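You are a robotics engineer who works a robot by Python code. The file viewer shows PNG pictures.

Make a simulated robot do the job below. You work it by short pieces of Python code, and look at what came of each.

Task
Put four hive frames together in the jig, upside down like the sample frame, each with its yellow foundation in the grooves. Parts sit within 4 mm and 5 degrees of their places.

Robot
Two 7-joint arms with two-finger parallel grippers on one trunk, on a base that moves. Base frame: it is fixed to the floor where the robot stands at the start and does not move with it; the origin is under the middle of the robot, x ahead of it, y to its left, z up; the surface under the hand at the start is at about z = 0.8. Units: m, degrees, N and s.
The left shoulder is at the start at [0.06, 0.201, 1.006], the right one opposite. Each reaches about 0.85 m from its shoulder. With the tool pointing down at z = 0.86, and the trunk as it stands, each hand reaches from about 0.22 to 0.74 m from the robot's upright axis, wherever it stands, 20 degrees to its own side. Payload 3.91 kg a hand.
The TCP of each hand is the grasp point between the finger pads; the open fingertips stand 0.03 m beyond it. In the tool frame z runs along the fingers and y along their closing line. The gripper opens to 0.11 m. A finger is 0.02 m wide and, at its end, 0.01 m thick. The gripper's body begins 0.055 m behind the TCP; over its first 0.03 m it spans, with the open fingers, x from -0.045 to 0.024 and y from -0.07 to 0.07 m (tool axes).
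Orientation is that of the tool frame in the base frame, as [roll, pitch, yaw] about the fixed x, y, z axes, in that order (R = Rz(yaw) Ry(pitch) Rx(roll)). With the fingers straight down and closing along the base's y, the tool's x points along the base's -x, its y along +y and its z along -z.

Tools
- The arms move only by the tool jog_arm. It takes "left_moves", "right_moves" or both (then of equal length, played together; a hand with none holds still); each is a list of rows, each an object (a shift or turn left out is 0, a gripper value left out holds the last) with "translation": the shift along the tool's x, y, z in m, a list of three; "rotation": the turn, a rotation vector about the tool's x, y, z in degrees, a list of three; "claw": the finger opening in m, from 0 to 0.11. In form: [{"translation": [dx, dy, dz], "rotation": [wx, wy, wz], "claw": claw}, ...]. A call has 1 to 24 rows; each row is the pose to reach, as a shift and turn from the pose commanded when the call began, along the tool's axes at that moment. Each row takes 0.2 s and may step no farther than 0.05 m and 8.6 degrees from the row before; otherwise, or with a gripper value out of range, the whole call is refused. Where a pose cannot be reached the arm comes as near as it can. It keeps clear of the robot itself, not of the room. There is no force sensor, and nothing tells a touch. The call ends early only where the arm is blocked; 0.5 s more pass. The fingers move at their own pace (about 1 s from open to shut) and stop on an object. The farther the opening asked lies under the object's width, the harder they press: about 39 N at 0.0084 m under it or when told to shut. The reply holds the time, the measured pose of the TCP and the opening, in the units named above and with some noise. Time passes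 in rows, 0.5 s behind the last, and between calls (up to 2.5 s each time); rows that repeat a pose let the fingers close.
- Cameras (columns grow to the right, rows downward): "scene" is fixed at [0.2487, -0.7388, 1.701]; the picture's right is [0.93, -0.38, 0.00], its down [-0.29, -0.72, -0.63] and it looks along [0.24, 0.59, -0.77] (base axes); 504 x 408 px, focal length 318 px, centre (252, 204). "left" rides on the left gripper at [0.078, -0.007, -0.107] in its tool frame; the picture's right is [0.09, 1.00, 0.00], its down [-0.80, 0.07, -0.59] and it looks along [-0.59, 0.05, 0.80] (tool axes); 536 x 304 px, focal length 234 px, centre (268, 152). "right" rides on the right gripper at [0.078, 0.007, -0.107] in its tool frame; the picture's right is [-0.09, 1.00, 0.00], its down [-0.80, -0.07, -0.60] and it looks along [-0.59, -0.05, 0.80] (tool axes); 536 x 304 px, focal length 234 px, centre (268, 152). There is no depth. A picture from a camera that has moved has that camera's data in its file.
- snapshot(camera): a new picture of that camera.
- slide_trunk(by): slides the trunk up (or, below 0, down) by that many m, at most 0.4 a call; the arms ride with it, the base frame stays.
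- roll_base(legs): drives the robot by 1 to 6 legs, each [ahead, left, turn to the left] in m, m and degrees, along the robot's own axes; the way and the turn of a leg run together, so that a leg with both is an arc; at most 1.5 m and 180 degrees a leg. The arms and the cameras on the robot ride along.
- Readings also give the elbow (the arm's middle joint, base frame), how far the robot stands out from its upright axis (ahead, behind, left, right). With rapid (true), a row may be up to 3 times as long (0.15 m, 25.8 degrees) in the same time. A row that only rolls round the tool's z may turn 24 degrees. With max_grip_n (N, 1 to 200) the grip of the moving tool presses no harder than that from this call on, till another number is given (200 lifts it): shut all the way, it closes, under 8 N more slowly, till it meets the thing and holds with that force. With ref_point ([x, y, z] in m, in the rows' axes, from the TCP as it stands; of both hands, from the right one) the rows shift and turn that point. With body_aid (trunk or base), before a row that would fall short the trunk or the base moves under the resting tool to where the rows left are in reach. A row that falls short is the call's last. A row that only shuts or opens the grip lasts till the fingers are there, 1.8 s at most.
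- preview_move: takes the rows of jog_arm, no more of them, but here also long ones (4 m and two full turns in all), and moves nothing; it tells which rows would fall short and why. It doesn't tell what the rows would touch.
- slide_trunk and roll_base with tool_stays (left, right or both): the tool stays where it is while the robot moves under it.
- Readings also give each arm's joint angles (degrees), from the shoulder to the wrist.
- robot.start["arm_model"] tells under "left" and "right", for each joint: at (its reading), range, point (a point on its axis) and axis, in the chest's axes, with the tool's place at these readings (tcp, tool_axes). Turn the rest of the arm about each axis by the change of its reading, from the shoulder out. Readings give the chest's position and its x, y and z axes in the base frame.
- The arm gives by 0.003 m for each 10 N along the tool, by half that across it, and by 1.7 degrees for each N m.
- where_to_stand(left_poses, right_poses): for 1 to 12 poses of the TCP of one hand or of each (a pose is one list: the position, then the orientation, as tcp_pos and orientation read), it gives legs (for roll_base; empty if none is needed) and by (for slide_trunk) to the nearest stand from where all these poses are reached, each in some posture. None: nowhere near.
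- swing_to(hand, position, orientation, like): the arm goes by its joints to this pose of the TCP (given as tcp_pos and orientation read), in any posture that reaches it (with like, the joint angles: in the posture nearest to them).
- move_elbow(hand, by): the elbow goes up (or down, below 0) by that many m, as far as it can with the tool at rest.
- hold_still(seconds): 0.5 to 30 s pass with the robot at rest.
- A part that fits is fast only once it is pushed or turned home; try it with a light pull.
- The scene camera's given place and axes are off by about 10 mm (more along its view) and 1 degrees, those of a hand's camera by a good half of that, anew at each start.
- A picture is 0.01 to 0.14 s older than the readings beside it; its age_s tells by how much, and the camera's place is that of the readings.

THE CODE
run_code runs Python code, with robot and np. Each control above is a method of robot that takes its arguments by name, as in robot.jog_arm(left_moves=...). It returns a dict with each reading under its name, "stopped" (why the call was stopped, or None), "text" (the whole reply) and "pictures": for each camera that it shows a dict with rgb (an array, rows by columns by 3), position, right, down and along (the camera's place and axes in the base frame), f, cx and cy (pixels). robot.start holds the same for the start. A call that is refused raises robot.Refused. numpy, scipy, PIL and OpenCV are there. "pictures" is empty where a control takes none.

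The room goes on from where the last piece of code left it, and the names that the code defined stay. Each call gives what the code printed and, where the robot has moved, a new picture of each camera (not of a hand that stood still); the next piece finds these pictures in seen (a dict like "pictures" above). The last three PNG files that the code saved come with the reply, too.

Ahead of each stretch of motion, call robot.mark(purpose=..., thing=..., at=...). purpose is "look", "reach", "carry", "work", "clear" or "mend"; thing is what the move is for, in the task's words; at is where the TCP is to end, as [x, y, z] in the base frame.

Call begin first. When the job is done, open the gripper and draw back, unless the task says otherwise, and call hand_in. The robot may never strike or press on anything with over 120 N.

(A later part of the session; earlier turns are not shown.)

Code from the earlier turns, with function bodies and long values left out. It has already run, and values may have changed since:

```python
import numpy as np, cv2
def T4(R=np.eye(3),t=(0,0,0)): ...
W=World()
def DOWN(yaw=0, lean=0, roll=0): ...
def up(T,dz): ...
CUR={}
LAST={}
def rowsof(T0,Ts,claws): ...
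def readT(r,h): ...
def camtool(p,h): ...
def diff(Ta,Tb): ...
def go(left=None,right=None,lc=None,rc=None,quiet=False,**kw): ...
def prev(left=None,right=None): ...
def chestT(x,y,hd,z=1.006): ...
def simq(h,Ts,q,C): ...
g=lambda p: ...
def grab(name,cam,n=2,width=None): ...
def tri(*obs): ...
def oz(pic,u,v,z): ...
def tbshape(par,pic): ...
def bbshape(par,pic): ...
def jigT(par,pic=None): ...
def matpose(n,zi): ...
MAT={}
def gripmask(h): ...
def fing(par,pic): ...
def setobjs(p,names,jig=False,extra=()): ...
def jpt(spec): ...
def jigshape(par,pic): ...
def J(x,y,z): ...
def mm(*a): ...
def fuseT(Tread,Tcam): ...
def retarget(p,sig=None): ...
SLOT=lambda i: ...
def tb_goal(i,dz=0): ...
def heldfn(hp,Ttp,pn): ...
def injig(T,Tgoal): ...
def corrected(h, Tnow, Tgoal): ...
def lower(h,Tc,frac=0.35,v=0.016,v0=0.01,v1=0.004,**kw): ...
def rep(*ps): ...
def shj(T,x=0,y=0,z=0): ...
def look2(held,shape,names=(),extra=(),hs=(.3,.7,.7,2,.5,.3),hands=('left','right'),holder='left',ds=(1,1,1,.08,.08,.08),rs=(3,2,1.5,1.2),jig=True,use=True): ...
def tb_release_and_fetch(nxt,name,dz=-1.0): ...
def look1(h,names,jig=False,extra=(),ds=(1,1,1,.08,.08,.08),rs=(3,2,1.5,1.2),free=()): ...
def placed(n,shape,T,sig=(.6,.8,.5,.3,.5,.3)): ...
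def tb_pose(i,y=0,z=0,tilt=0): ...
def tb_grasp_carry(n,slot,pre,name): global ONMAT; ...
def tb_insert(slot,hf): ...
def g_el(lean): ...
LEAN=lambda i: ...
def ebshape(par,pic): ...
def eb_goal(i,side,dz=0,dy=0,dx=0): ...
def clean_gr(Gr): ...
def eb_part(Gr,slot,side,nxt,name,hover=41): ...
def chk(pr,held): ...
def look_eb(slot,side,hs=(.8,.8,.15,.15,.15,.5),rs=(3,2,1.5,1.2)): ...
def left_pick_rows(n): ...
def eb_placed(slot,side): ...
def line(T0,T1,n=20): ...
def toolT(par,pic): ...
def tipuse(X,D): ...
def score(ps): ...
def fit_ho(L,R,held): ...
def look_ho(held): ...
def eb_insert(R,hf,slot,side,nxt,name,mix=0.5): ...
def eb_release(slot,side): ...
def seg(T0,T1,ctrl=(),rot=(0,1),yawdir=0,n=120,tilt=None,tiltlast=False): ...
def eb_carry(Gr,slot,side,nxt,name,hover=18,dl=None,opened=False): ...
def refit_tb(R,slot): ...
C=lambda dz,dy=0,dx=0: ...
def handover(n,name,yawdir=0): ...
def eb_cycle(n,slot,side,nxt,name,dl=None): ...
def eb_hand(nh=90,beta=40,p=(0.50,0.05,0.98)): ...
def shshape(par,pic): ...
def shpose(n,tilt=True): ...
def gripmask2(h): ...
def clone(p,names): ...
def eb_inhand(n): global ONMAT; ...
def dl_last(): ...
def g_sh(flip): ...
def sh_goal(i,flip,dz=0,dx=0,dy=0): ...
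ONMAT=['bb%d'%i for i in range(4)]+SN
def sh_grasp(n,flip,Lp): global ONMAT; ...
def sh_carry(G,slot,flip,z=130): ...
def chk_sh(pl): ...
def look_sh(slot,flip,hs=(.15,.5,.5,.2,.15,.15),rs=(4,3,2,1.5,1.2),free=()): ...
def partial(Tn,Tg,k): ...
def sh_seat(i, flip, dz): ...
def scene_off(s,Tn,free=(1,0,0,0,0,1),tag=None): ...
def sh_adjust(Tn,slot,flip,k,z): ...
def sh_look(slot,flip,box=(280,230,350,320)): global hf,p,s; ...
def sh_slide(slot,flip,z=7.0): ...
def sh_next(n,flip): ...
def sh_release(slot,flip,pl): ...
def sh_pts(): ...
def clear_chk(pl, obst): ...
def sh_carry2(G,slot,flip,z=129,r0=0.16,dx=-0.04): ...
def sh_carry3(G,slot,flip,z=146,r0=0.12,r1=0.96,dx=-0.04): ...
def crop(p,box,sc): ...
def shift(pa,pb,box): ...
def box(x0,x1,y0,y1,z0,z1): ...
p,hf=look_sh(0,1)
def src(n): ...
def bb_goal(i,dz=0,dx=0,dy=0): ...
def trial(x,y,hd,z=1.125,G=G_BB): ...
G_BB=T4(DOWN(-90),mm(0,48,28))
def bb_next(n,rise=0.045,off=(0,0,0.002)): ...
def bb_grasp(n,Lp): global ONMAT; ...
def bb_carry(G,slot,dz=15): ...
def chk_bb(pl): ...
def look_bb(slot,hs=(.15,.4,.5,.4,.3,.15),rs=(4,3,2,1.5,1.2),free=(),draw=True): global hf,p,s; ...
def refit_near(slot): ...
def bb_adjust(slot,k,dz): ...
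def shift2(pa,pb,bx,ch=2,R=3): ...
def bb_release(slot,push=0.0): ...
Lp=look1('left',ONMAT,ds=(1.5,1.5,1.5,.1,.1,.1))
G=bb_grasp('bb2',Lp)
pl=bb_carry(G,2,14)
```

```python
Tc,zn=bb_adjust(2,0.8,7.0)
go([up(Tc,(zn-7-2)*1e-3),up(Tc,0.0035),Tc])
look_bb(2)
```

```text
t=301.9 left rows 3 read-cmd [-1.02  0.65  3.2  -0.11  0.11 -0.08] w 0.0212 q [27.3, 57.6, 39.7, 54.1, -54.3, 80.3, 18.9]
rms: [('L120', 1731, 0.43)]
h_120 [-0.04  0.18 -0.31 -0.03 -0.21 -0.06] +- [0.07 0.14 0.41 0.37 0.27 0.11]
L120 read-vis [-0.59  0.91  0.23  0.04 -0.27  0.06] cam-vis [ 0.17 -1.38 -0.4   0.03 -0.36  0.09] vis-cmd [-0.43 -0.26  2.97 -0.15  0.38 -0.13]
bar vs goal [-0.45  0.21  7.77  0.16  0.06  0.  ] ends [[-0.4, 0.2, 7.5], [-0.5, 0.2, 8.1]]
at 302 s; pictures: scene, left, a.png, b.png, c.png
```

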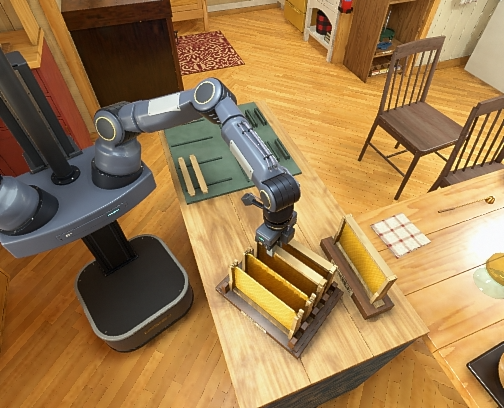

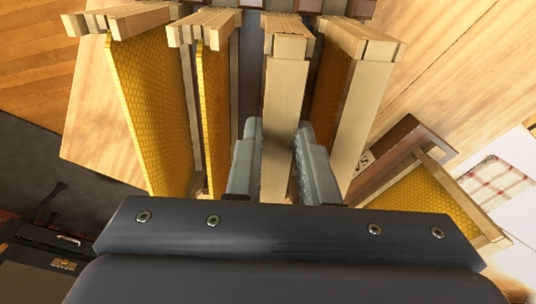

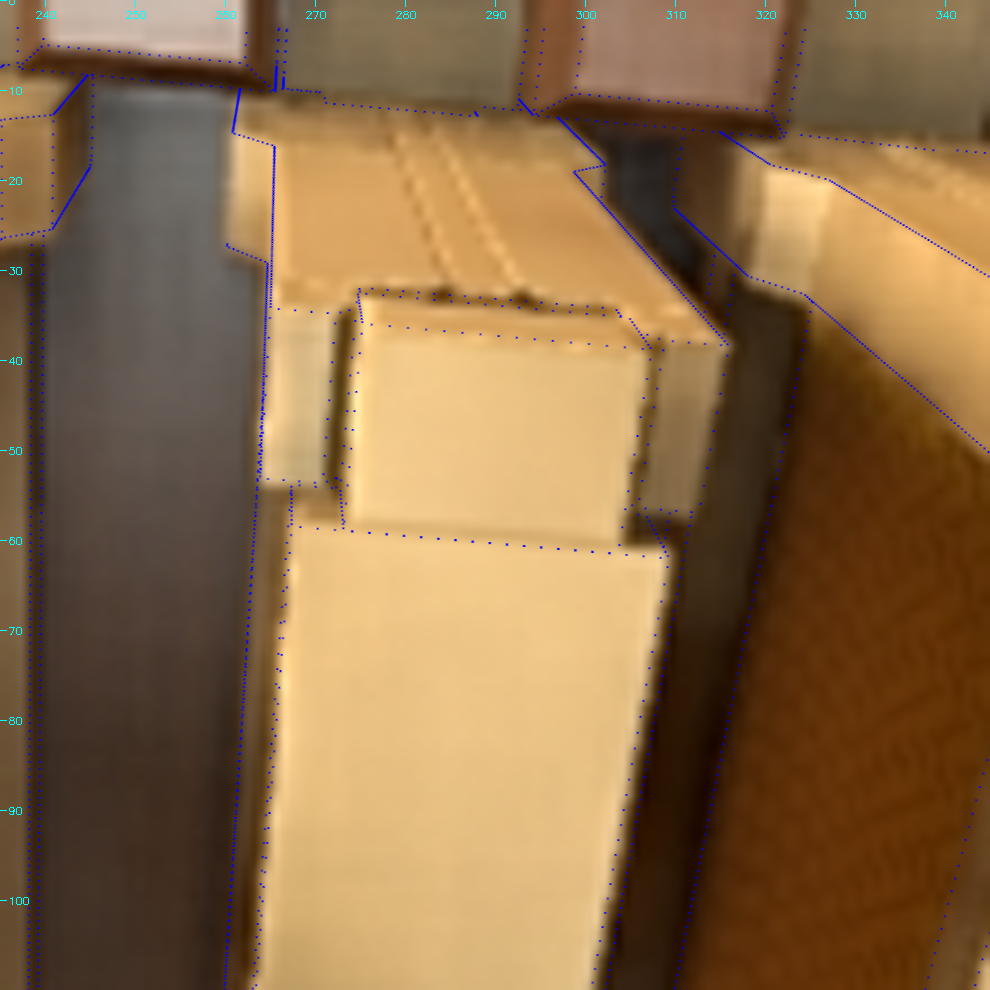

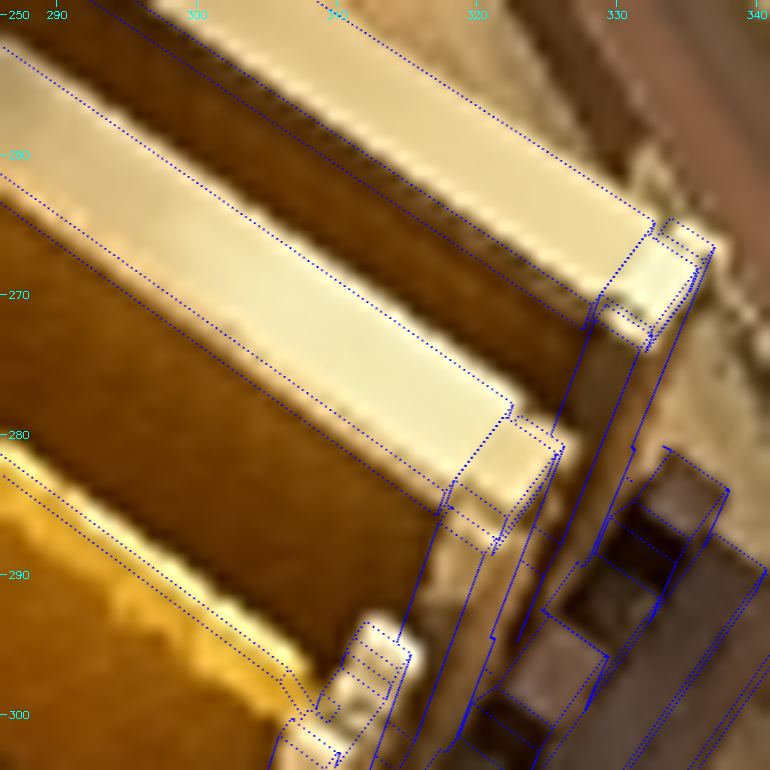

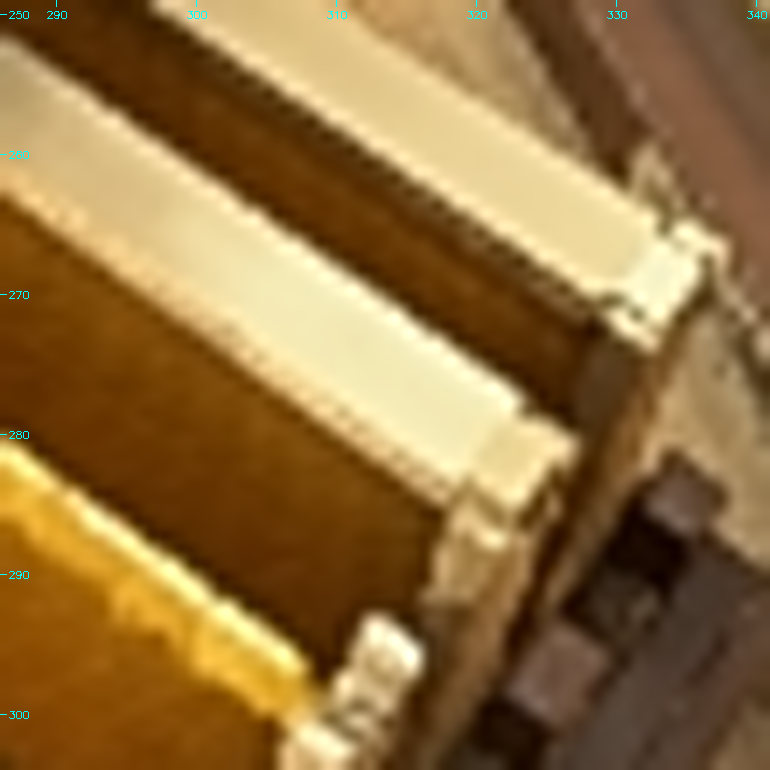

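```python
Tc,zn=bb_adjust(2,0.5,-3.5); Tc=shj(Tc,y=-0.25)
go([up(Tc,0.0088),up(Tc,0.006),up(Tc,0.003),Tc])
look_bb(2); W.draw(p,(235,0,345,110),9,'a.png',model=False)
```

```text
t=303.1 left rows 4 read-cmd [-0.75 -0.87  6.14 -0.27 -0.05  0.03] w 0.0212 q [27.4, 58.3, 39.2, 54.3, -54.5, 79.1, 19.1]
rms: [('L121', 1857, 0.43)]
h_121 [ 0.    0.25  0.02  0.05 -0.2  -0.06] +- [0.07 0.12 0.34 0.35 0.26 0.09]
L121 read-vis [-1.13  0.09  0.88  0.01 -0.37  0.02] cam-vis [ 1.17  0.65 -1.28  0.15 -0.35  0.04] vis-cmd [ 0.37 -0.96  5.26 -0.28  0.32  0.01]
bar vs goal [ 0.33 -1.13 -0.81  0.01  0.04  0.14] ends [[0.6, -1.1, -0.8], [0.1, -1.1, -0.8]]
at 303 s; pictures: scene, left, b.png, c.png, a.png
```

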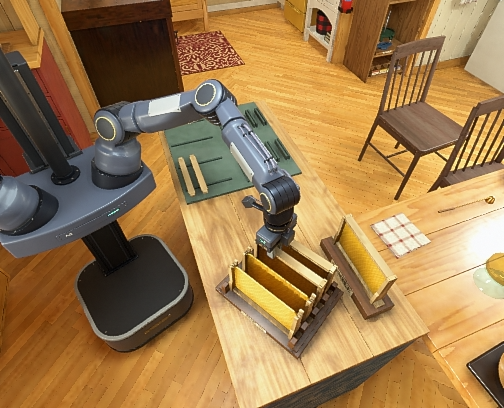

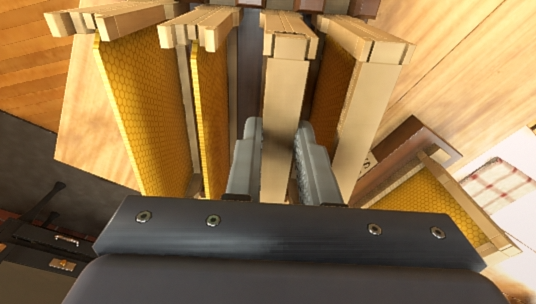

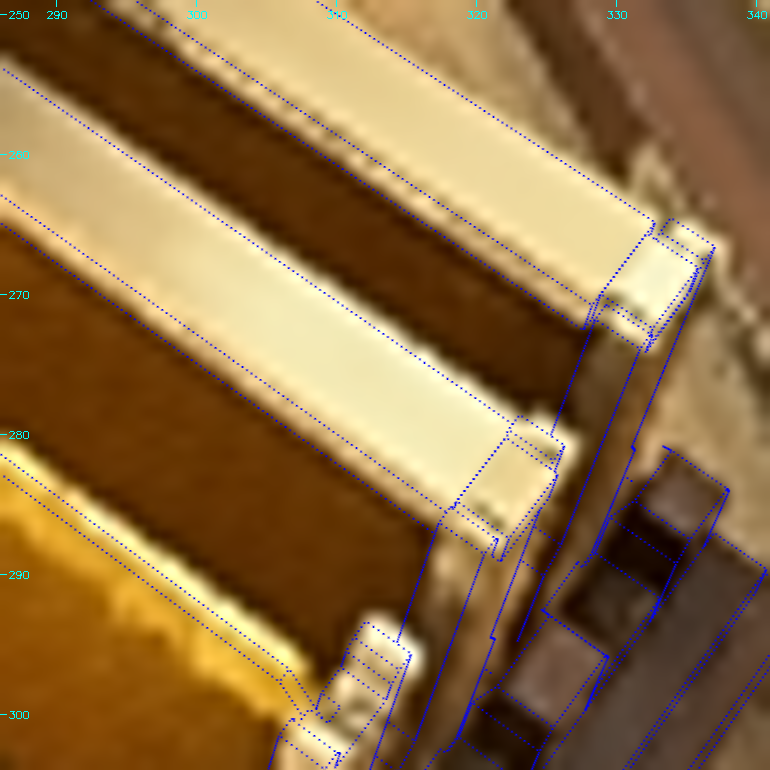

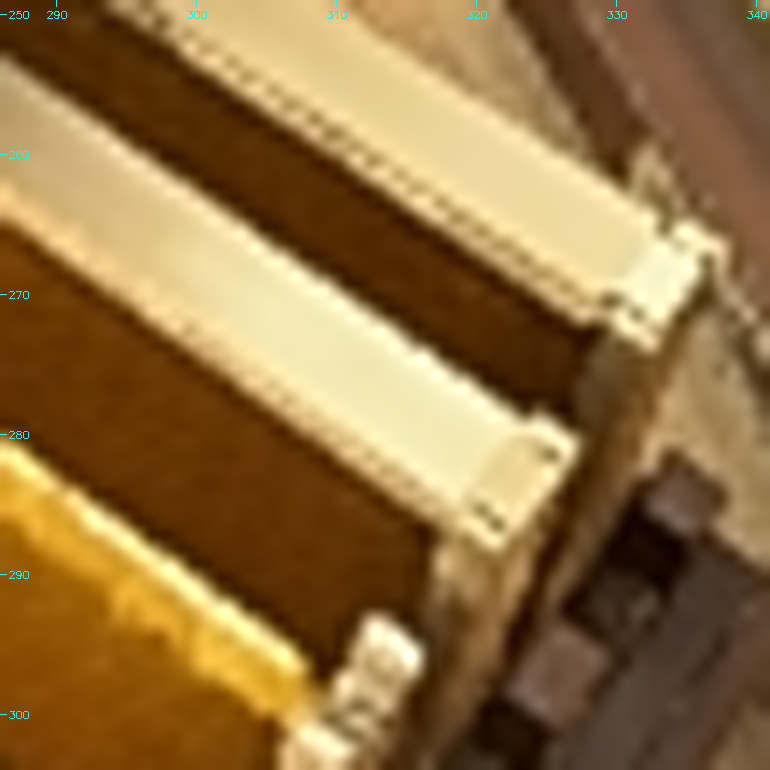

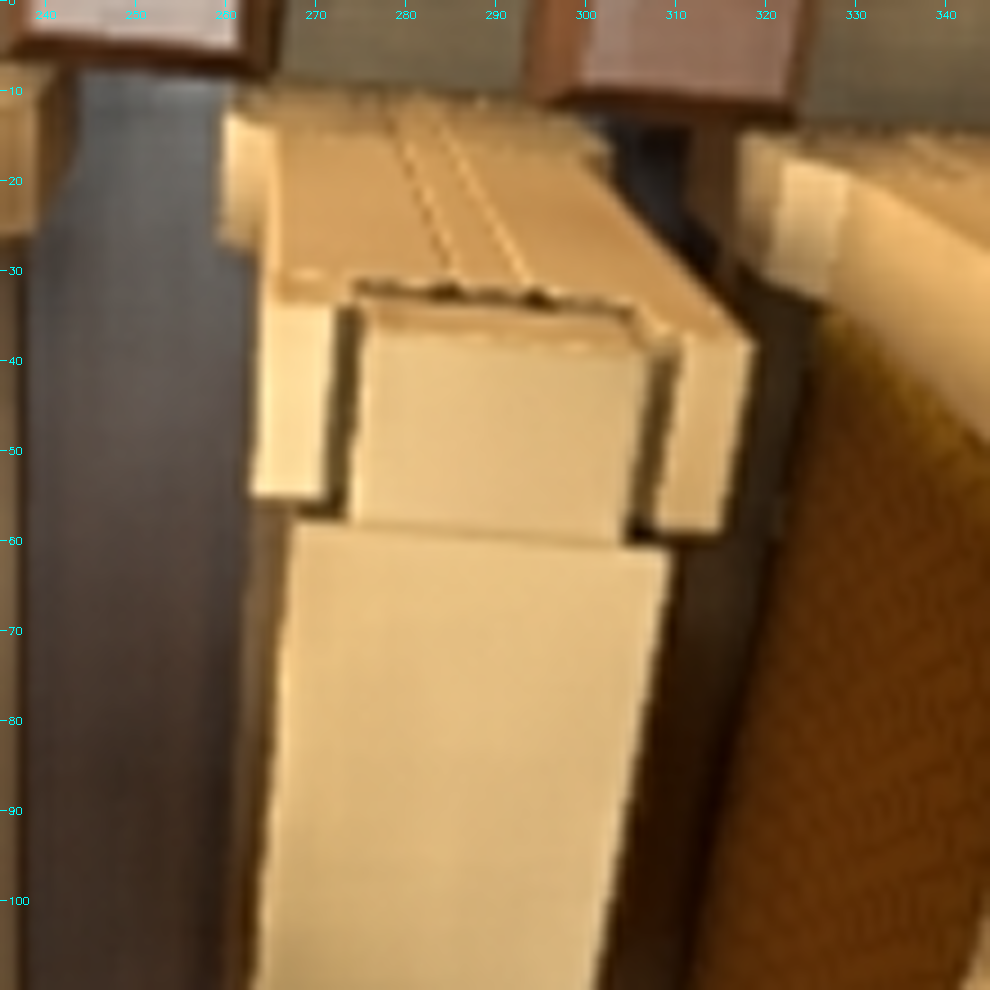

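```python
bb_release(2)
pl=bb_next('bb1',rise=0.03,off=(0.001,0,0.001))
prev(pl)
qs,e=simq('left',pl+[MAT['bb1'][1](W.par)@G_BB],np.radians(LAST['r']['left_joint angles']),chestT(-0.0238,0.1653,-73.5,1.124)); print(qs.round(),e)
```

```text
t=303.9 left rows 1 read-cmd [-0.65 -1.27  2.24 -0.18 -0.    0.03] w 0.0361 q [27.6, 58.5, 39.1, 54.5, -54.5, 78.8, 19.1]
rms: [('L122', 1892, 0.36)]
L122 read-vis [-1.03 -0.7   0.47 -0.01 -0.36  0.05] cam-vis [ 0.85 -1.31 -1.84  0.08 -0.24  0.04] vis-cmd [ 0.38 -0.57  1.77 -0.17  0.35 -0.03]
q_BB2 [ 0.33 -0.35  0.03 -0.58 -0.5   0.13] +- [0.08 0.13 0.86 0.42 0.35 0.06]
every row is in reach
[[ 27.  58.  39.  53. -54.  81.  18.]
 [ 28.  54.  40.  56. -53.  82.  19.]
 [ 33.  48.  42.  68. -52.  79.  20.]
 [ 40.  41.  44.  80. -50.  75.  19.]
 [ 47.  34.  46.  91. -48.  70.  16.]
 [ 55.  28.  49. 101. -46.  65.  12.]
 [ 64.  21.  51. 109. -43.  59.   6.]
 [ 74.  15.  53. 117. -40.  52.  -3.]
 [ 84.   9.  54. 124. -35.  45. -15.]
 [ 94.   3.  53. 130. -30.  38. -29.]
 [101.   0.  49. 135. -25.  31. -45.]
 [107.   1.  43. 139. -24.  24. -59.]
 [112.   6.  37. 140. -30.  17. -66.]
 [113.  12.  30. 140. -41.  12. -64.]
 [106.  17.  19. 140. -52.   7. -56.]
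 [ 96.  19.   8. 139. -59.   3. -49.]
 [ 77.  26. -14. 138. -62.  -6. -44.]] 7.227640781445955e-06
at 304 s; pictures: scene, left, a.png
```

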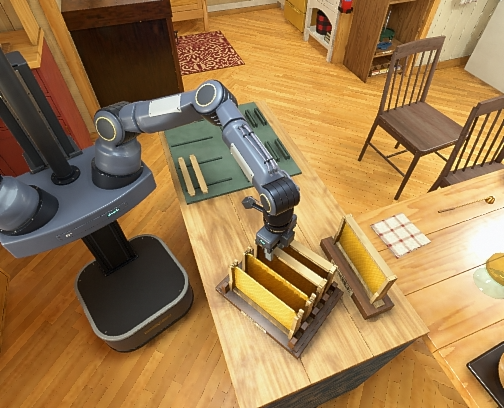

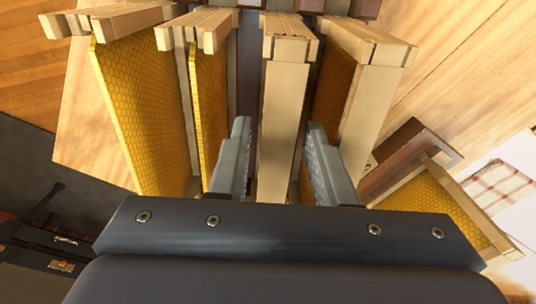

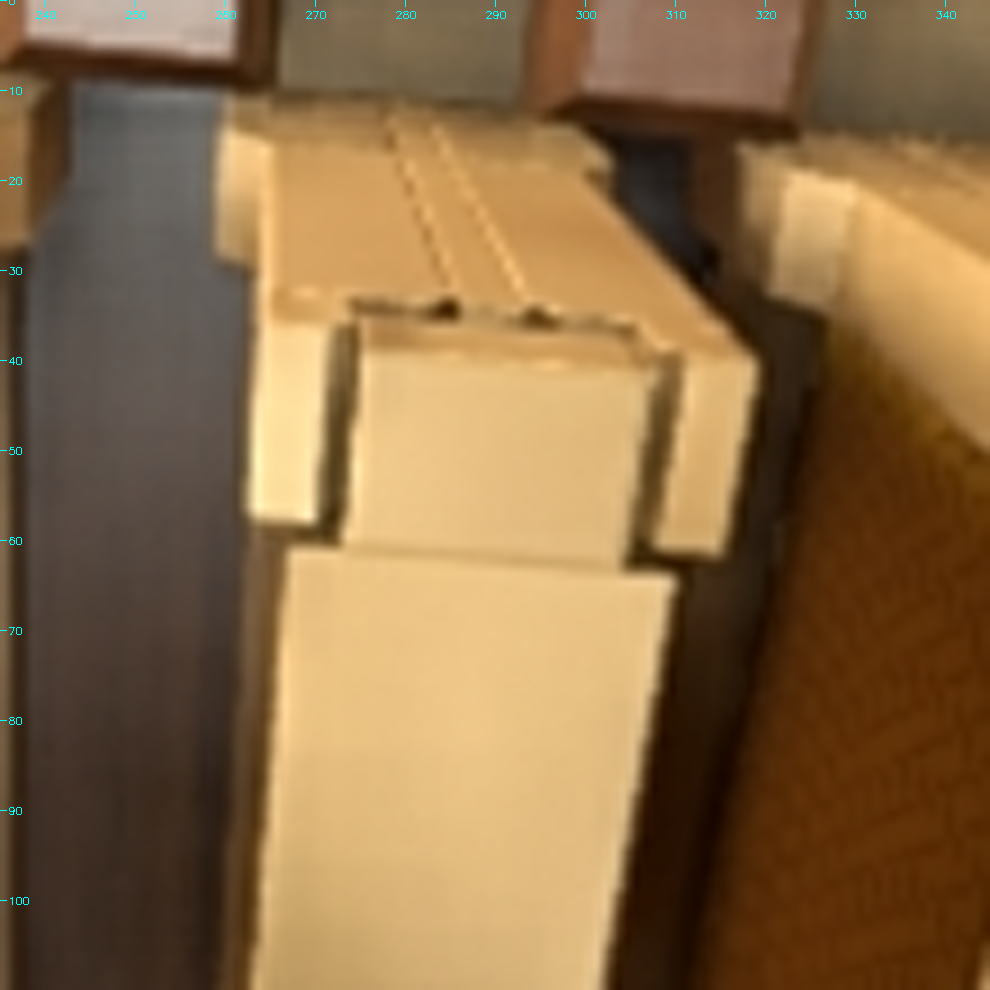

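```python
G0_=G_BB.copy()
def gbb(lean):
    R=DOWN(-90,lean); tip=mm(0,48,-1.0+10*abs(np.sin(np.radians(lean)))*0.5); return T4(R,tip-R[:,2]*0.030)
C_=chestT(-0.0238,0.1653,-73.5,1.124)
for lean in (0,12,-12):
    G_BB=gbb(lean); print('lean',lean,G_BB[:3,3].round(4))
    for n in ('bb1','bb0'):
        pl=bb_next(n,rise=0.03); Tg=MAT[n][1](W.par)@G_BB
        qs,e=simq('left',pl+line(pl[-1],Tg,4)[1:],np.radians(LAST['r']['left_joint angles']),C_); print(n,round(e,4),'travel',np.abs(np.diff(qs,axis=0)).sum(0).round()); print(qs[-8:].round())
G_BB=G0_
```

```text
lean 0 [0.    0.048 0.029]
bb1 0.0 travel [120.  82.  80.  89.  69.  89. 108.]
[[107.   1.  43. 139. -24.  24. -59.]
 [113.   6.  38. 140. -30.  18. -66.]
 [113.  12.  30. 140. -41.  12. -64.]
 [106.  17.  19. 139. -52.   8. -56.]
 [ 97.  19.   8. 139. -59.   4. -50.]
 [ 90.  21.   1. 139. -61.   1. -47.]
 [ 84.  23.  -7. 138. -61.  -3. -46.]
 [ 79.  25. -12. 138. -59.  -5. -47.]]
bb0 0.0 travel [114.  96.  94.  98.  78. 101. 112.]
[[100.  -3.  36. 146. -20.  20. -61.]
 [106.   2.  29. 148. -28.  12. -69.]
 [101.   9.  13. 148. -47.   4. -60.]
 [ 80.  16. -14. 148. -55.  -6. -56.]
 [ 75.  21. -21. 147. -50. -11. -60.]
 [ 73.  24. -23. 147. -48. -13. -62.]
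 [ 71.  26. -25. 146. -46. -16. -63.]
 [ 71.  29. -26. 146. -45. -18. -64.]]
lean 12 [-0.      0.0542  0.0294]
bb1 0.0 travel [ 99.  92.  50.  91.  78.  77. 162.]
[[ 111.    0.   35.  139.   15.   22. -106.]
 [ 118.    7.   30.  138.   21.   20. -126.]
 [ 123.   14.   29.  137.   22.   17. -136.]
 [ 124.   20.   28.  136.   21.   14. -139.]
 [ 124.   23.   27.  135.   20.   11. -140.]
 [ 123.   25.   26.  135.   20.    9. -140.]
 [ 123.   27.   26.  134.   20.    8. -140.]
 [ 122.   28.   26.  134.   19.    7. -140.]]
bb0 0.043 travel [ 76.  94.  78. 102. 102.  73. 176.]
[[  92.   -2.   11.  147.   26.   19. -122.]
 [  98.    5.    3.  146.   42.   18. -153.]
 [  98.    9.   -0.  143.   38.   18. -153.]
 [  98.   14.   -1.  141.   37.   16. -153.]
 [  98.   17.   -0.  140.   38.   15. -153.]
 [  98.   19.    0.  139.   38.   13. -153.]
 [  98.   21.    1.  139.   38.   12. -153.]
 [  98.   23.    2.  138.   39.   11. -153.]]
lean -12 [0.     0.0418 0.0294]
bb1 0.0 travel [74. 75. 37. 90. 80. 62. 81.]
[[  95.    6.   42.  137.  -48.   36.  -27.]
 [  98.    9.   37.  140.  -60.   30.  -26.]
 [ 100.   14.   31.  141.  -76.   26.  -18.]
 [ 100.   19.   26.  141.  -89.   25.   -8.]
 [ 100.   23.   25.  140.  -97.   26.   -2.]
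 [ 100.   25.   25.  140. -100.   26.    1.]
 [ 100.   27.   25.  140. -104.   27.    4.]
 [ 100.   29.   25.  139. -106.   28.    7.]]
bb0 0.0003 travel [ 76.  86.  39.  99. 100.  69.  89.]
[[  92.    2.   42.  144.  -48.   33.  -22.]
 [  97.    6.   36.  148.  -67.   27.  -16.]
 [  99.   13.   29.  150.  -91.   24.   -1.]
 [ 101.   20.   26.  150. -110.   26.   12.]
 [ 102.   24.   26.  149. -117.   29.   18.]
 [ 103.   27.   26.  149. -120.   31.   20.]
 [ 103.   29.   26.  148. -122.   32.   22.]
 [ 103.   32.   26.  148. -124.   34.   24.]]
at 304 s; pictures: none, as the robot has not moved
```

```python
G_BB=gbb(-10)
pl=bb_next('bb1',rise=0.03,off=(0.001,0,0.001))
Tg=MAT['bb1'][1](W.par)@G_BB
rr=robot.preview_move(left_moves=rowsof(CUR['left'],pl+[Tg],[None]*(len(pl)+1))); print(rr['text'])
assert 'every row' in rr['text']
robot.mark(purpose='reach',thing='third bottom bar',at=Tg[:3,3].round(3).tolist())
go(pl)
Lp=look1('left',ONMAT,ds=(1.5,1.5,1.5,.1,.1,.1))
W.draw(Lp,(100,0,380,210),4,'b.png')
print(diff(toolT(W.par,Lp),Tg).round(2))
```

```text
every row is in reach
t=307.8 left rows 16 read-cmd [-0.3  -0.55  2.36 -0.1  -0.09 -0.13] w 0.0361 q [101.5, 21.7, 25.2, 140.9, -96.7, 22.4, -3.6]
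rms: [('L123', 394, 0.2)]
L123 read-vis [-1.34 -0.3   0.89  0.1  -0.04 -0.02] cam-vis [-0.35 -2.69 -0.16 -0.06  0.03 -0.03] vis-cmd [ 1.04 -0.25  1.46 -0.2  -0.05 -0.12]
[ 0.04 -0.25 24.46 -0.2  -0.05 -0.12]
at 308 s; pictures: scene, left, b.png
```

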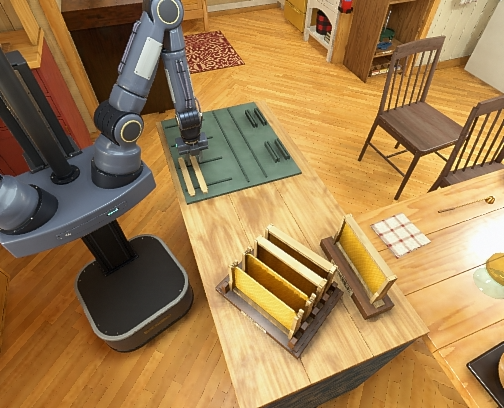

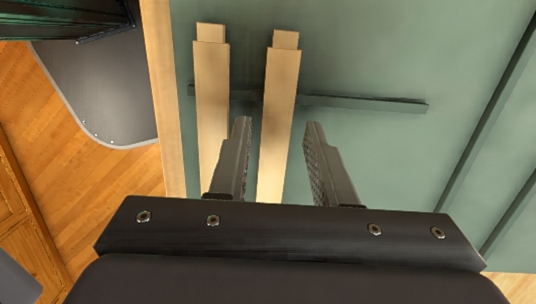

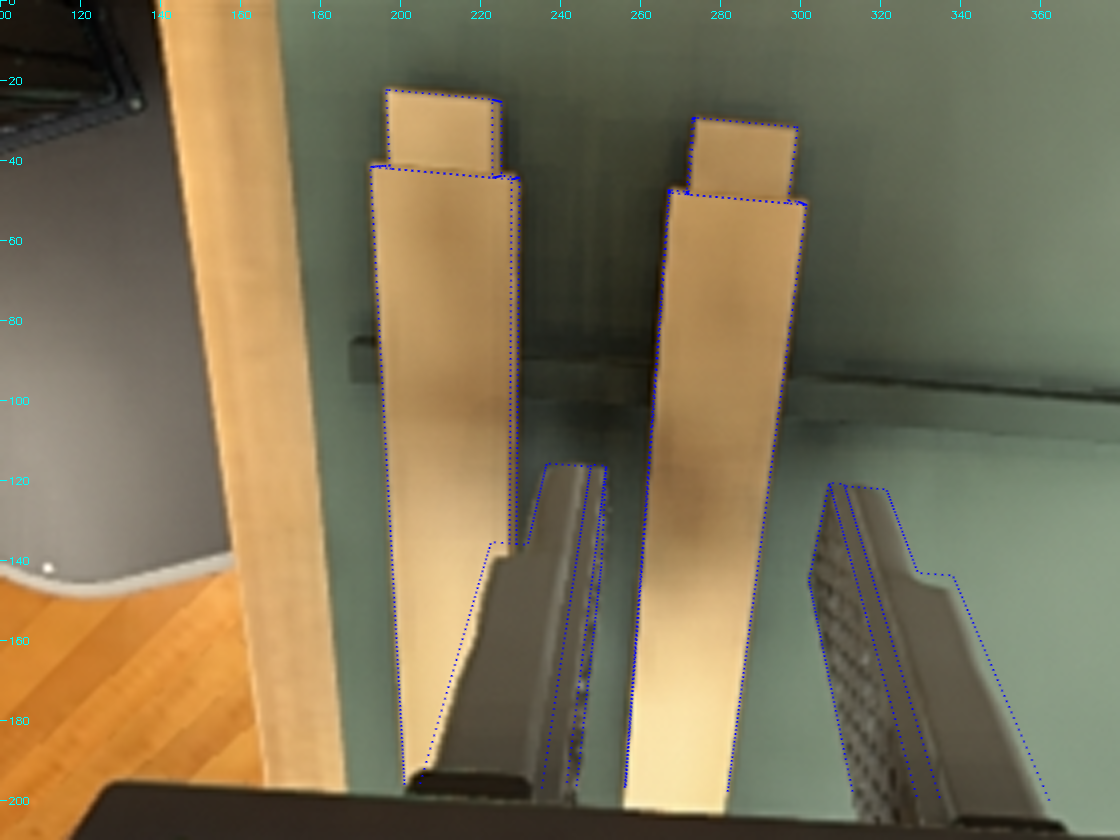

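```python
G=bb_grasp('bb1',Lp)
OFFB=np.array([0.0,-0.0002,0.001])
pl=bb_carry(G,1,14); chk_bb(pl); prev(pl)
```

```text
t=309.6 left rows 5 read-cmd [-0.06 -0.6   1.12 -0.2  -0.05 -0.13] w 0.0209 q [101.8, 28.9, 25.1, 139.4, -108.7, 25.7, 7.1]
rms: [('L124', 376, 0.25)]
L124 read-vis [-2.38 -0.62 -1.35  0.08 -0.08 -0.11] cam-vis [-0.21 -0.39 -2.96 -0.13 -0.1  -0.12] vis-cmd [ 2.32  0.03  2.47 -0.28  0.03 -0.03]
grasp vs plan [ 0.1   0.66  0.51 -0.08  0.08  0.33] moved [ 0.97 -0.37 -0.25]
[0.4   0.222 0.863] [[130.0, 442.0, 11.0], [237.0, 634.0, 12.0]]
[0.4   0.218 0.89 ] [[128.0, 438.0, 38.0], [236.0, 630.0, 40.0]]
[0.402 0.198 0.923] [[120.0, 420.0, 71.0], [228.0, 612.0, 73.0]]
[0.404 0.162 0.954] [[109.0, 385.0, 102.0], [212.0, 579.0, 103.0]]
[0.407 0.119 0.977] [[97.0, 343.0, 125.0], [193.0, 541.0, 126.0]]
[0.41  0.074 0.994] [[85.0, 299.0, 142.0], [173.0, 500.0, 143.0]]
[0.413 0.028 1.008] [[72.0, 253.0, 156.0], [151.0, 459.0, 157.0]]
[ 0.416 -0.02   1.018] [[60.0, 208.0, 167.0], [130.0, 416.0, 167.0]]
[ 0.419 -0.067  1.026] [[48.0, 162.0, 175.0], [108.0, 373.0, 175.0]]
[ 0.422 -0.115  1.032] [[36.0, 116.0, 180.0], [86.0, 330.0, 181.0]]
[ 0.425 -0.164  1.035] [[24.0, 70.0, 184.0], [64.0, 286.0, 184.0]]
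[ 0.428 -0.212  1.036] [[12.0, 24.0, 185.0], [41.0, 242.0, 185.0]]
[ 0.431 -0.26   1.034] [[0.0, -21.0, 182.0], [19.0, 198.0, 183.0]]
[ 0.434 -0.304  1.027] [[-10.0, -62.0, 176.0], [-1.0, 158.0, 176.0]]
[ 0.436 -0.335  1.018] [[-17.0, -91.0, 167.0], [-16.0, 129.0, 167.0]]
[ 0.437 -0.353  1.005] [[-24.0, -107.0, 154.0], [-23.0, 113.0, 154.0]]
[ 0.438 -0.357  0.994] [[-25.0, -110.0, 143.0], [-25.0, 110.0, 143.0]]
every row is in reach
at 310 s; pictures: scene, left, a.png
```

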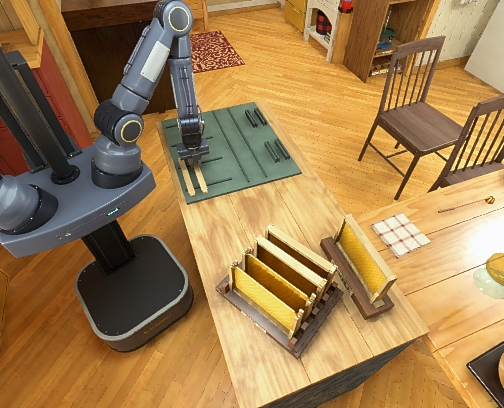

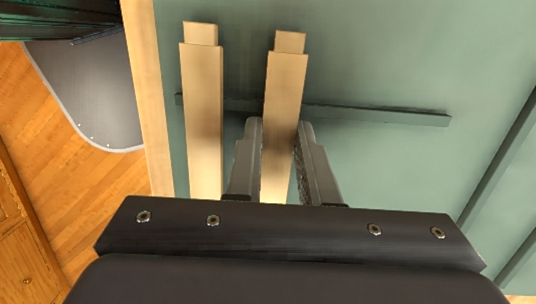

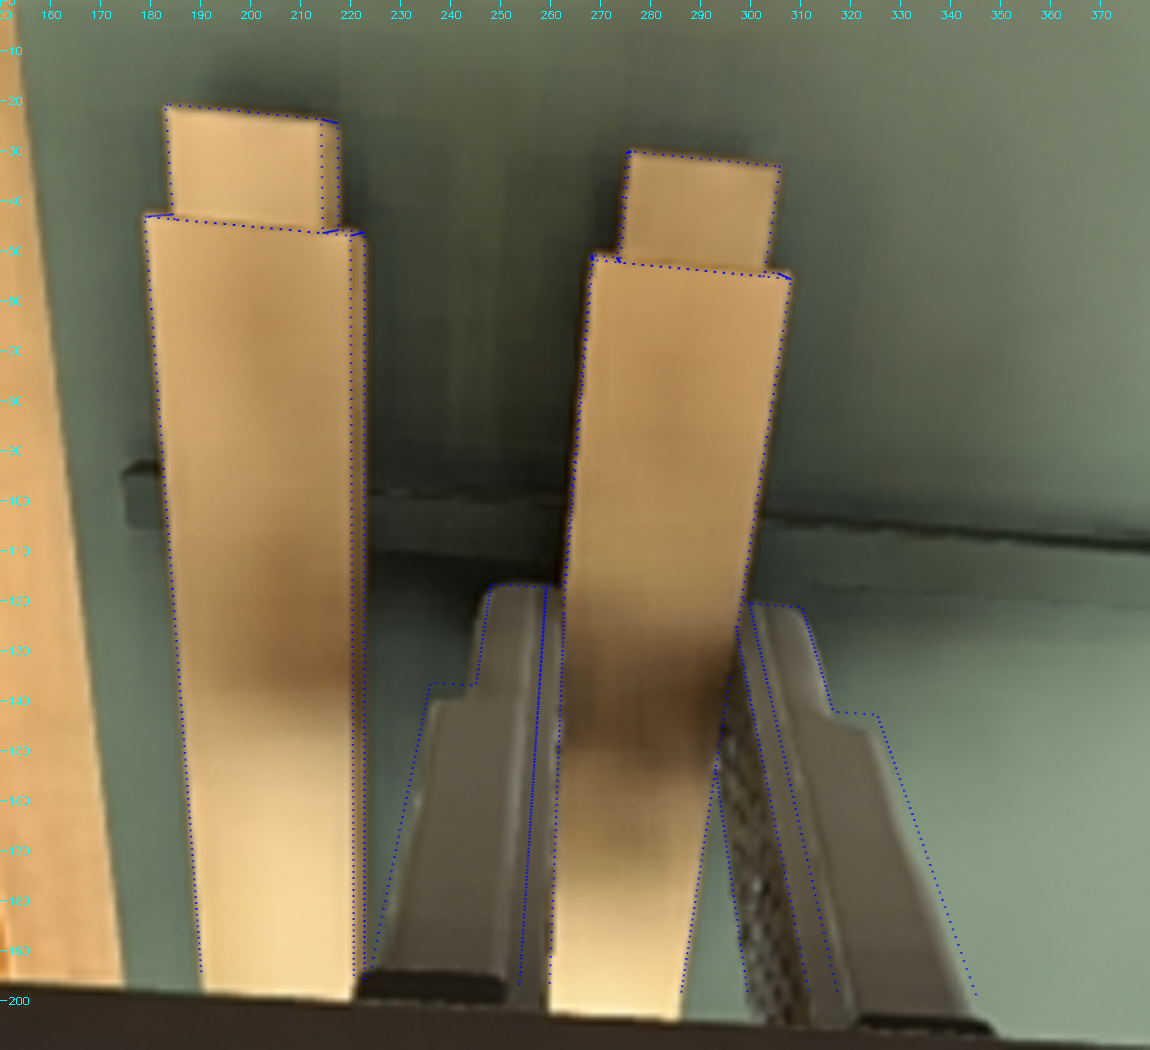

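```python
robot.mark(purpose='carry',thing='third bottom bar',at=(bb_goal(1)@G)[:3,3].round(3).tolist())
go(pl)
look_bb(1,hs=(.15,.4,.5,.4,.3,.3)); refit_near(1); W.draw(p,(235,0,345,110),9,'a.png')
```

```text
t=313.5 left rows 17 read-cmd [-0.92 -0.65  1.85 -0.07  0.09  0.  ] w 0.0209 q [17.5, 66.8, 40.0, 36.1, -53.5, 95.7, 17.3]
rms: [('L125', 1495, 0.37)]
h_125 [-0.02  0.24 -0.1  -0.34 -0.16  0.19] +- [0.08 0.07 0.42 0.37 0.27 0.12]
L125 read-vis [-0.53 -0.34  0.29 -0.03 -0.02  0.14] cam-vis [ 1.3  -0.9  -0.65 -0.02 -0.21 -0.02] vis-cmd [-0.38 -0.31  1.56 -0.04  0.11 -0.13]
bar vs goal [-0.4   0.29 14.74 -0.33 -0.04  0.05] ends [[-0.3, 0.3, 15.3], [-0.5, 0.3, 14.1]]
q_EB1L [-0.06 -0.72  0.32  0.69  0.    0.02] +- [0.15 0.22 0.4  0.5  0.17 0.1 ]
near groove top [-24.9  99.3 129.9]
bar vs goal [-0.48  0.34 14.71 -0.32 -0.03  0.09] ends [[-0.3, 0.3, 15.3], [-0.6, 0.3, 14.1]]
at 313 s; pictures: scene, left, b.png, c.png, a.png
```

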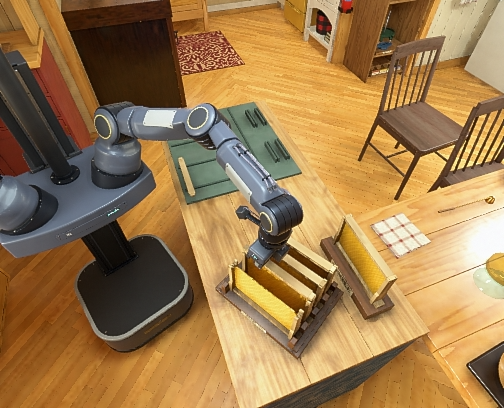

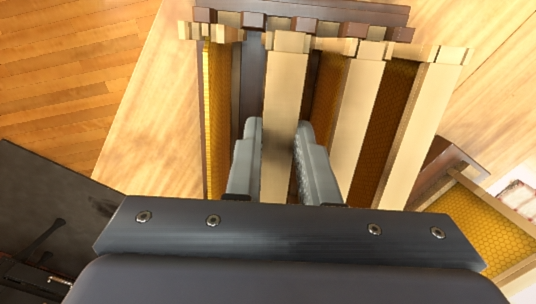

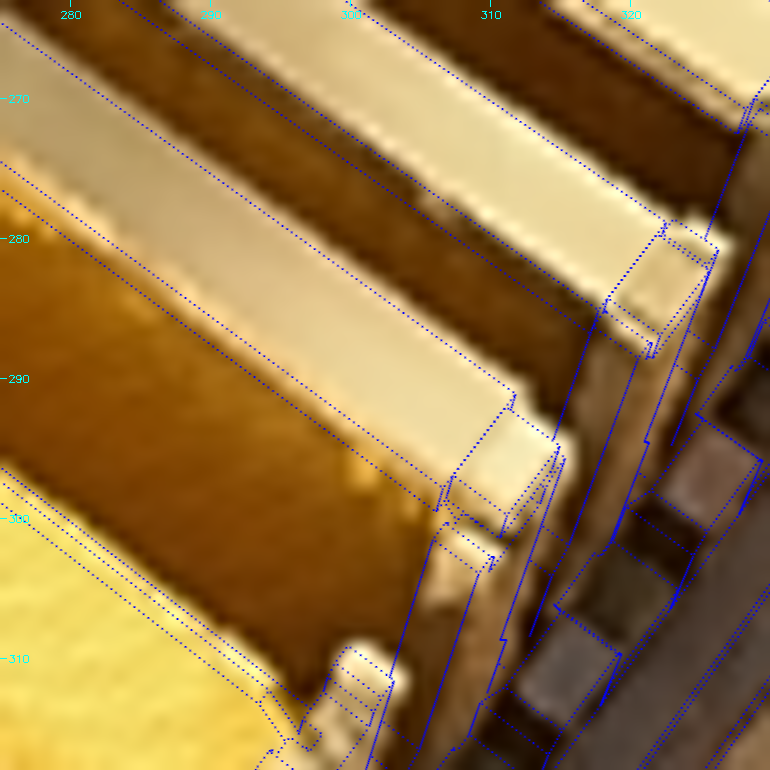

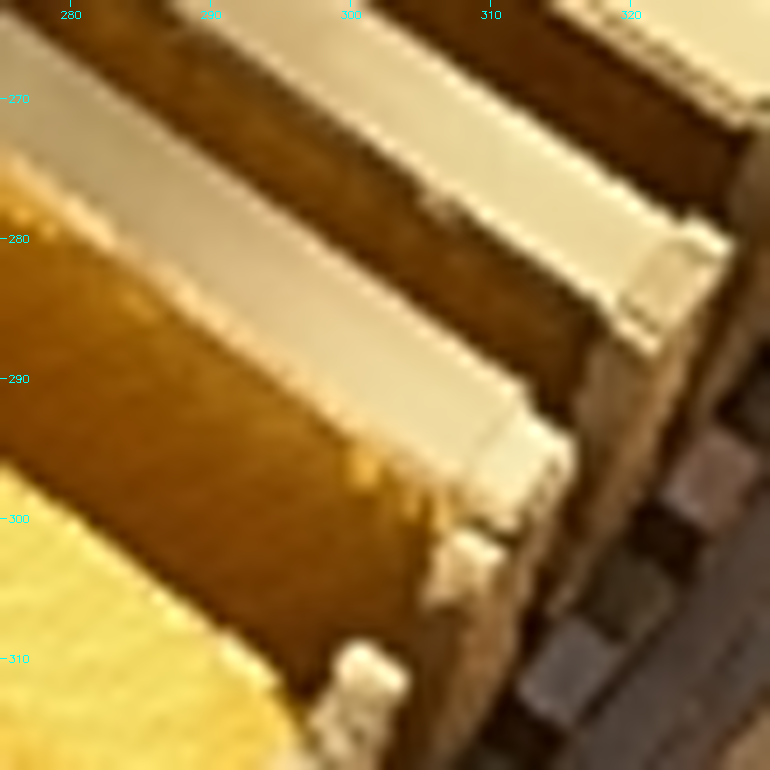

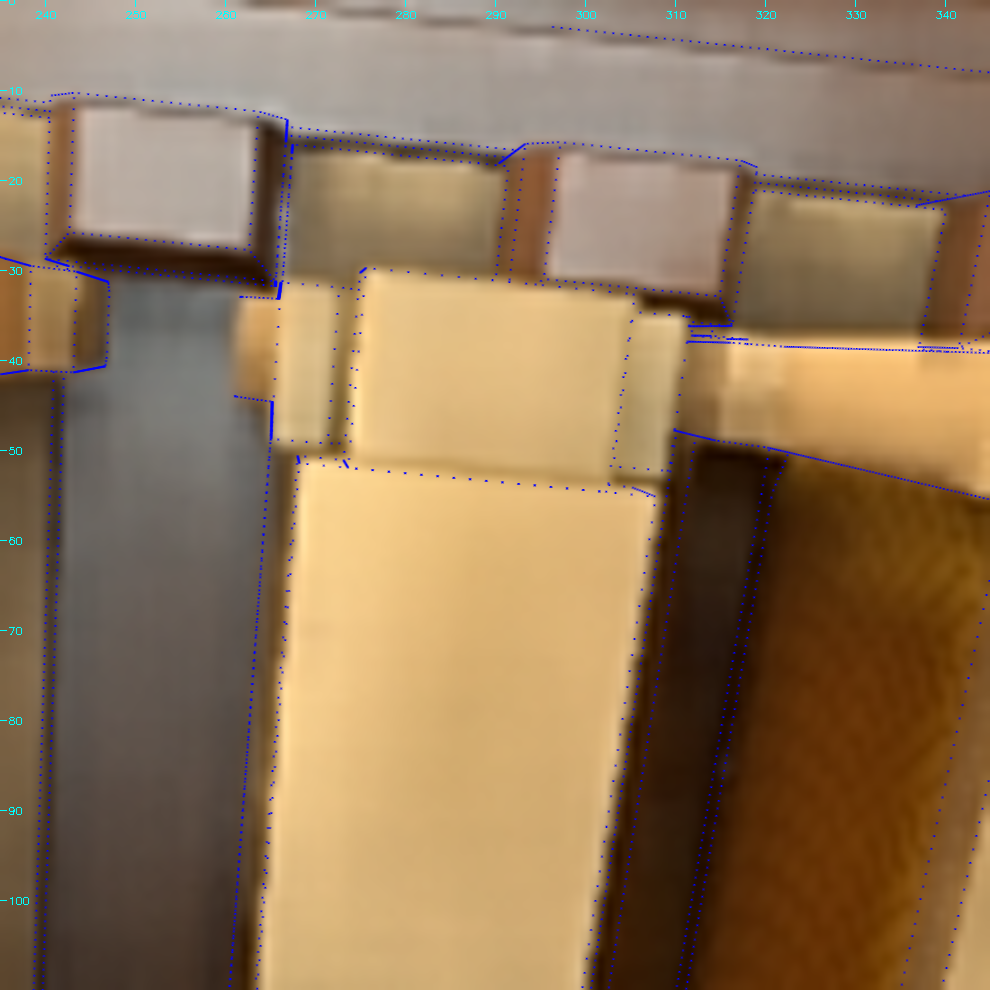

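```python
Tc,zn=bb_adjust(1,0.7,6.5); Tc=shj(Tc,y=-0.2)
go([up(Tc,(zn-6.5-2)*1e-3),up(Tc,0.0032),Tc])
look_bb(1,hs=(.15,.4,.5,.4,.3,.3))
```

```text
t=314.4 left rows 3 read-cmd [-0.42 -2.54  2.79 -0.31  0.06  0.08] w 0.0209 q [17.6, 67.4, 39.8, 36.1, -53.5, 95.0, 17.2]
rms: [('L126', 1407, 0.42)]
h_126 [-0.03  0.26  0.05 -0.26 -0.13  0.17] +- [0.08 0.08 0.43 0.38 0.27 0.13]
L126 read-vis [-0.26 -2.    0.05  0.03 -0.05  0.11] cam-vis [ 1.03 -1.27 -1.54  0.04 -0.17 -0.09] vis-cmd [-0.15 -0.55  2.74 -0.34  0.11 -0.03]
bar vs goal [-0.07 -0.5   7.98 -0.28  0.14  0.14] ends [[0.2, -0.5, 8.5], [-0.3, -0.5, 7.5]]
at 314 s; pictures: scene, left, a.png, b.png, c.png
```

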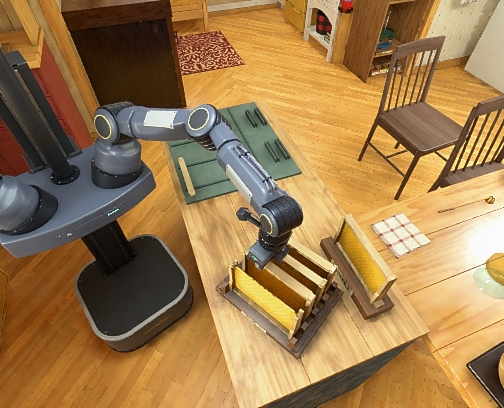

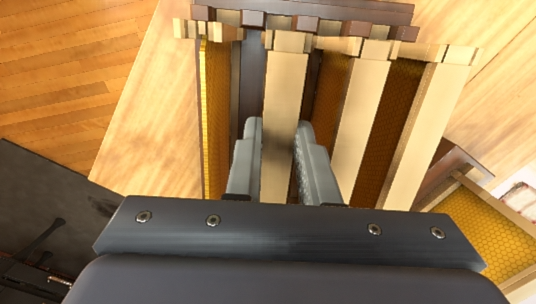

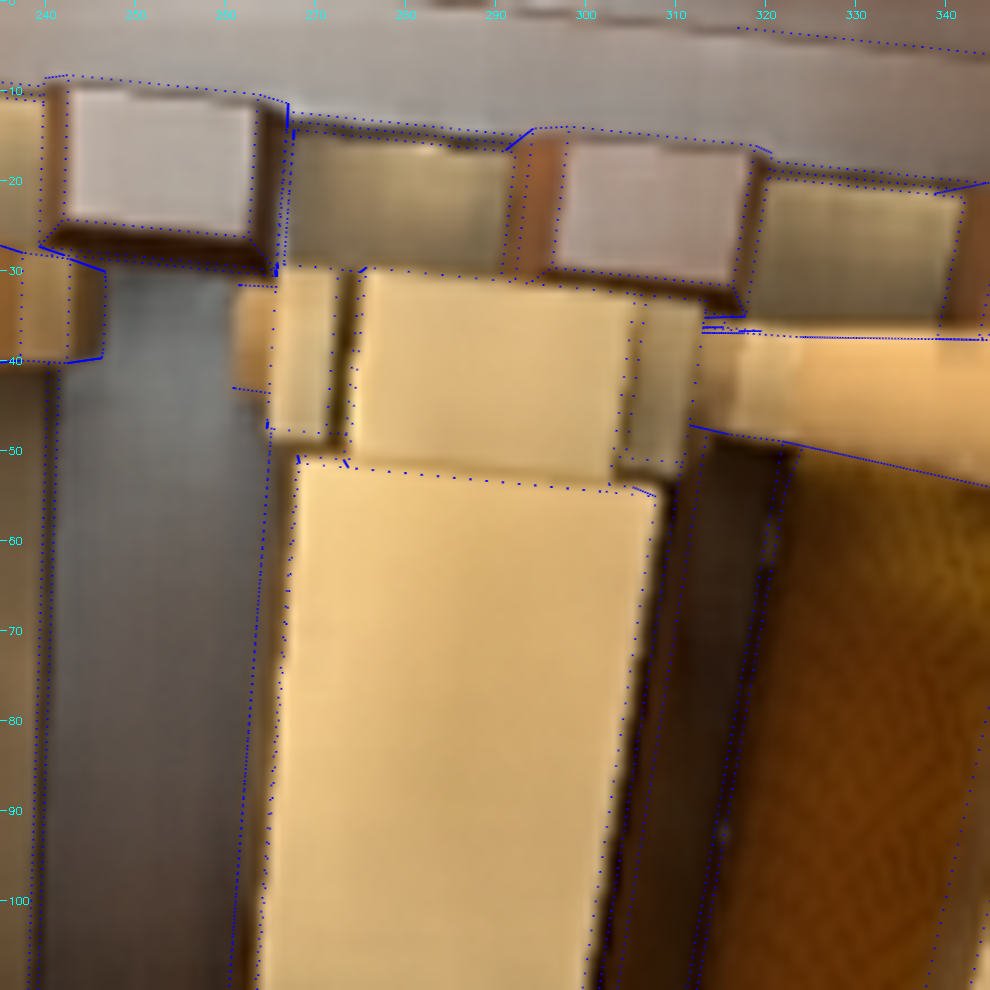

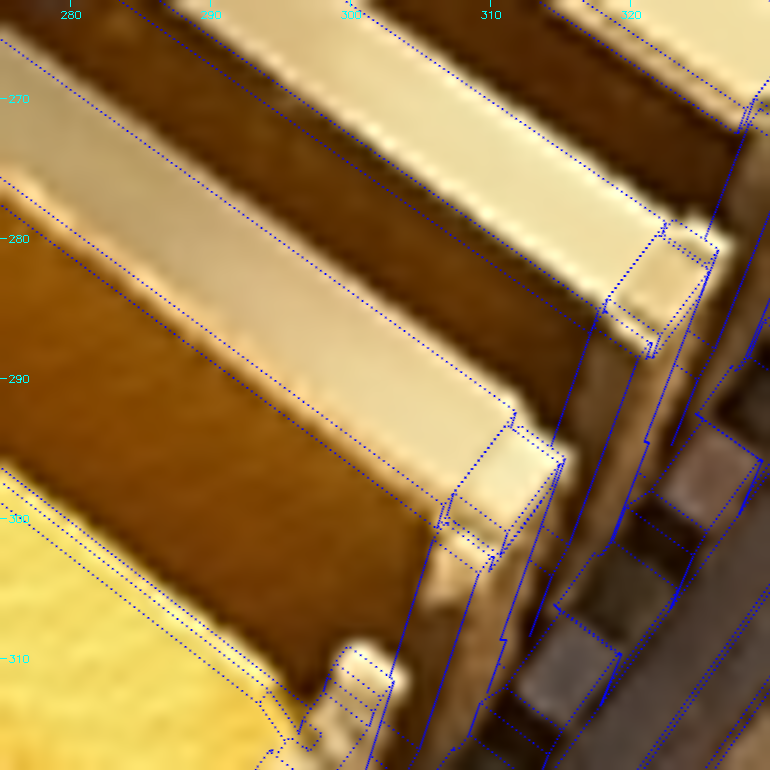

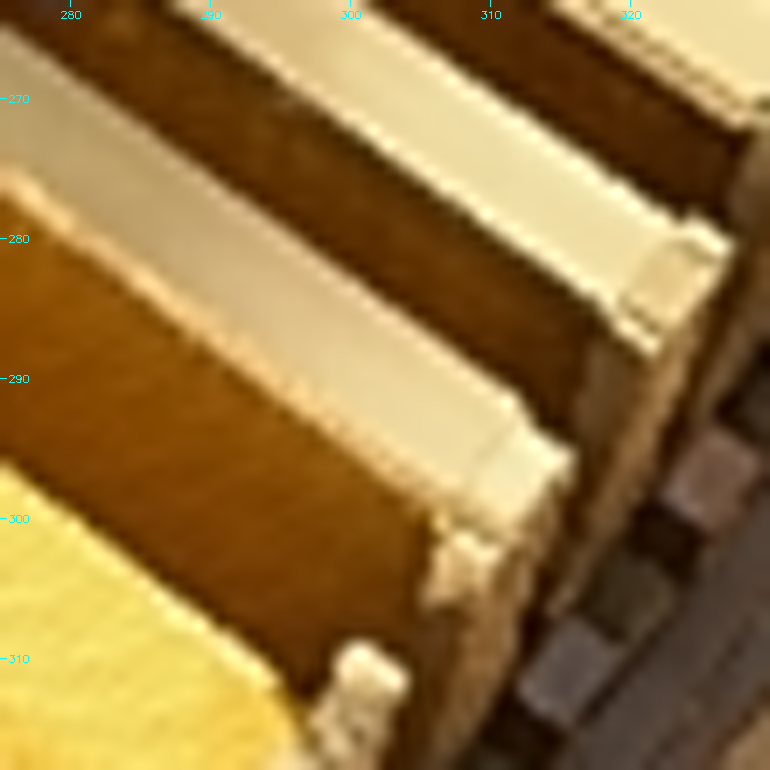

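```python
Tc,zn=bb_adjust(1,0.5,-3.5)
go([up(Tc,0.0088),up(Tc,0.006),up(Tc,0.003),Tc])
look_bb(1,hs=(.15,.4,.5,.4,.3,.3)); W.draw(p,(235,0,345,110),9,'a.png',model=False)
```

```text
t=315.5 left rows 4 read-cmd [-1.28 -0.53  4.37 -0.46 -0.39 -0.02] w 0.0209 q [18.0, 68.0, 39.4, 36.7, -53.6, 93.8, 17.4]
rms: [('L127', 1460, 0.41)]
h_127 [ 0.01  0.37  0.66  0.1  -0.08  0.17] +- [0.08 0.07 0.37 0.37 0.27 0.12]
L127 read-vis [-1.54  0.17  0.05 -0.03 -0.28 -0.09] cam-vis [ 0.58  0.17 -1.98  0.01 -0.12 -0.15] vis-cmd [ 0.26 -0.7   4.32 -0.43 -0.11  0.07]
bar vs goal [ 0.45 -0.53 -1.46  0.03 -0.03  0.16] ends [[0.7, -0.5, -1.5], [0.2, -0.5, -1.4]]
at 316 s; pictures: scene, left, b.png, c.png, a.png
```

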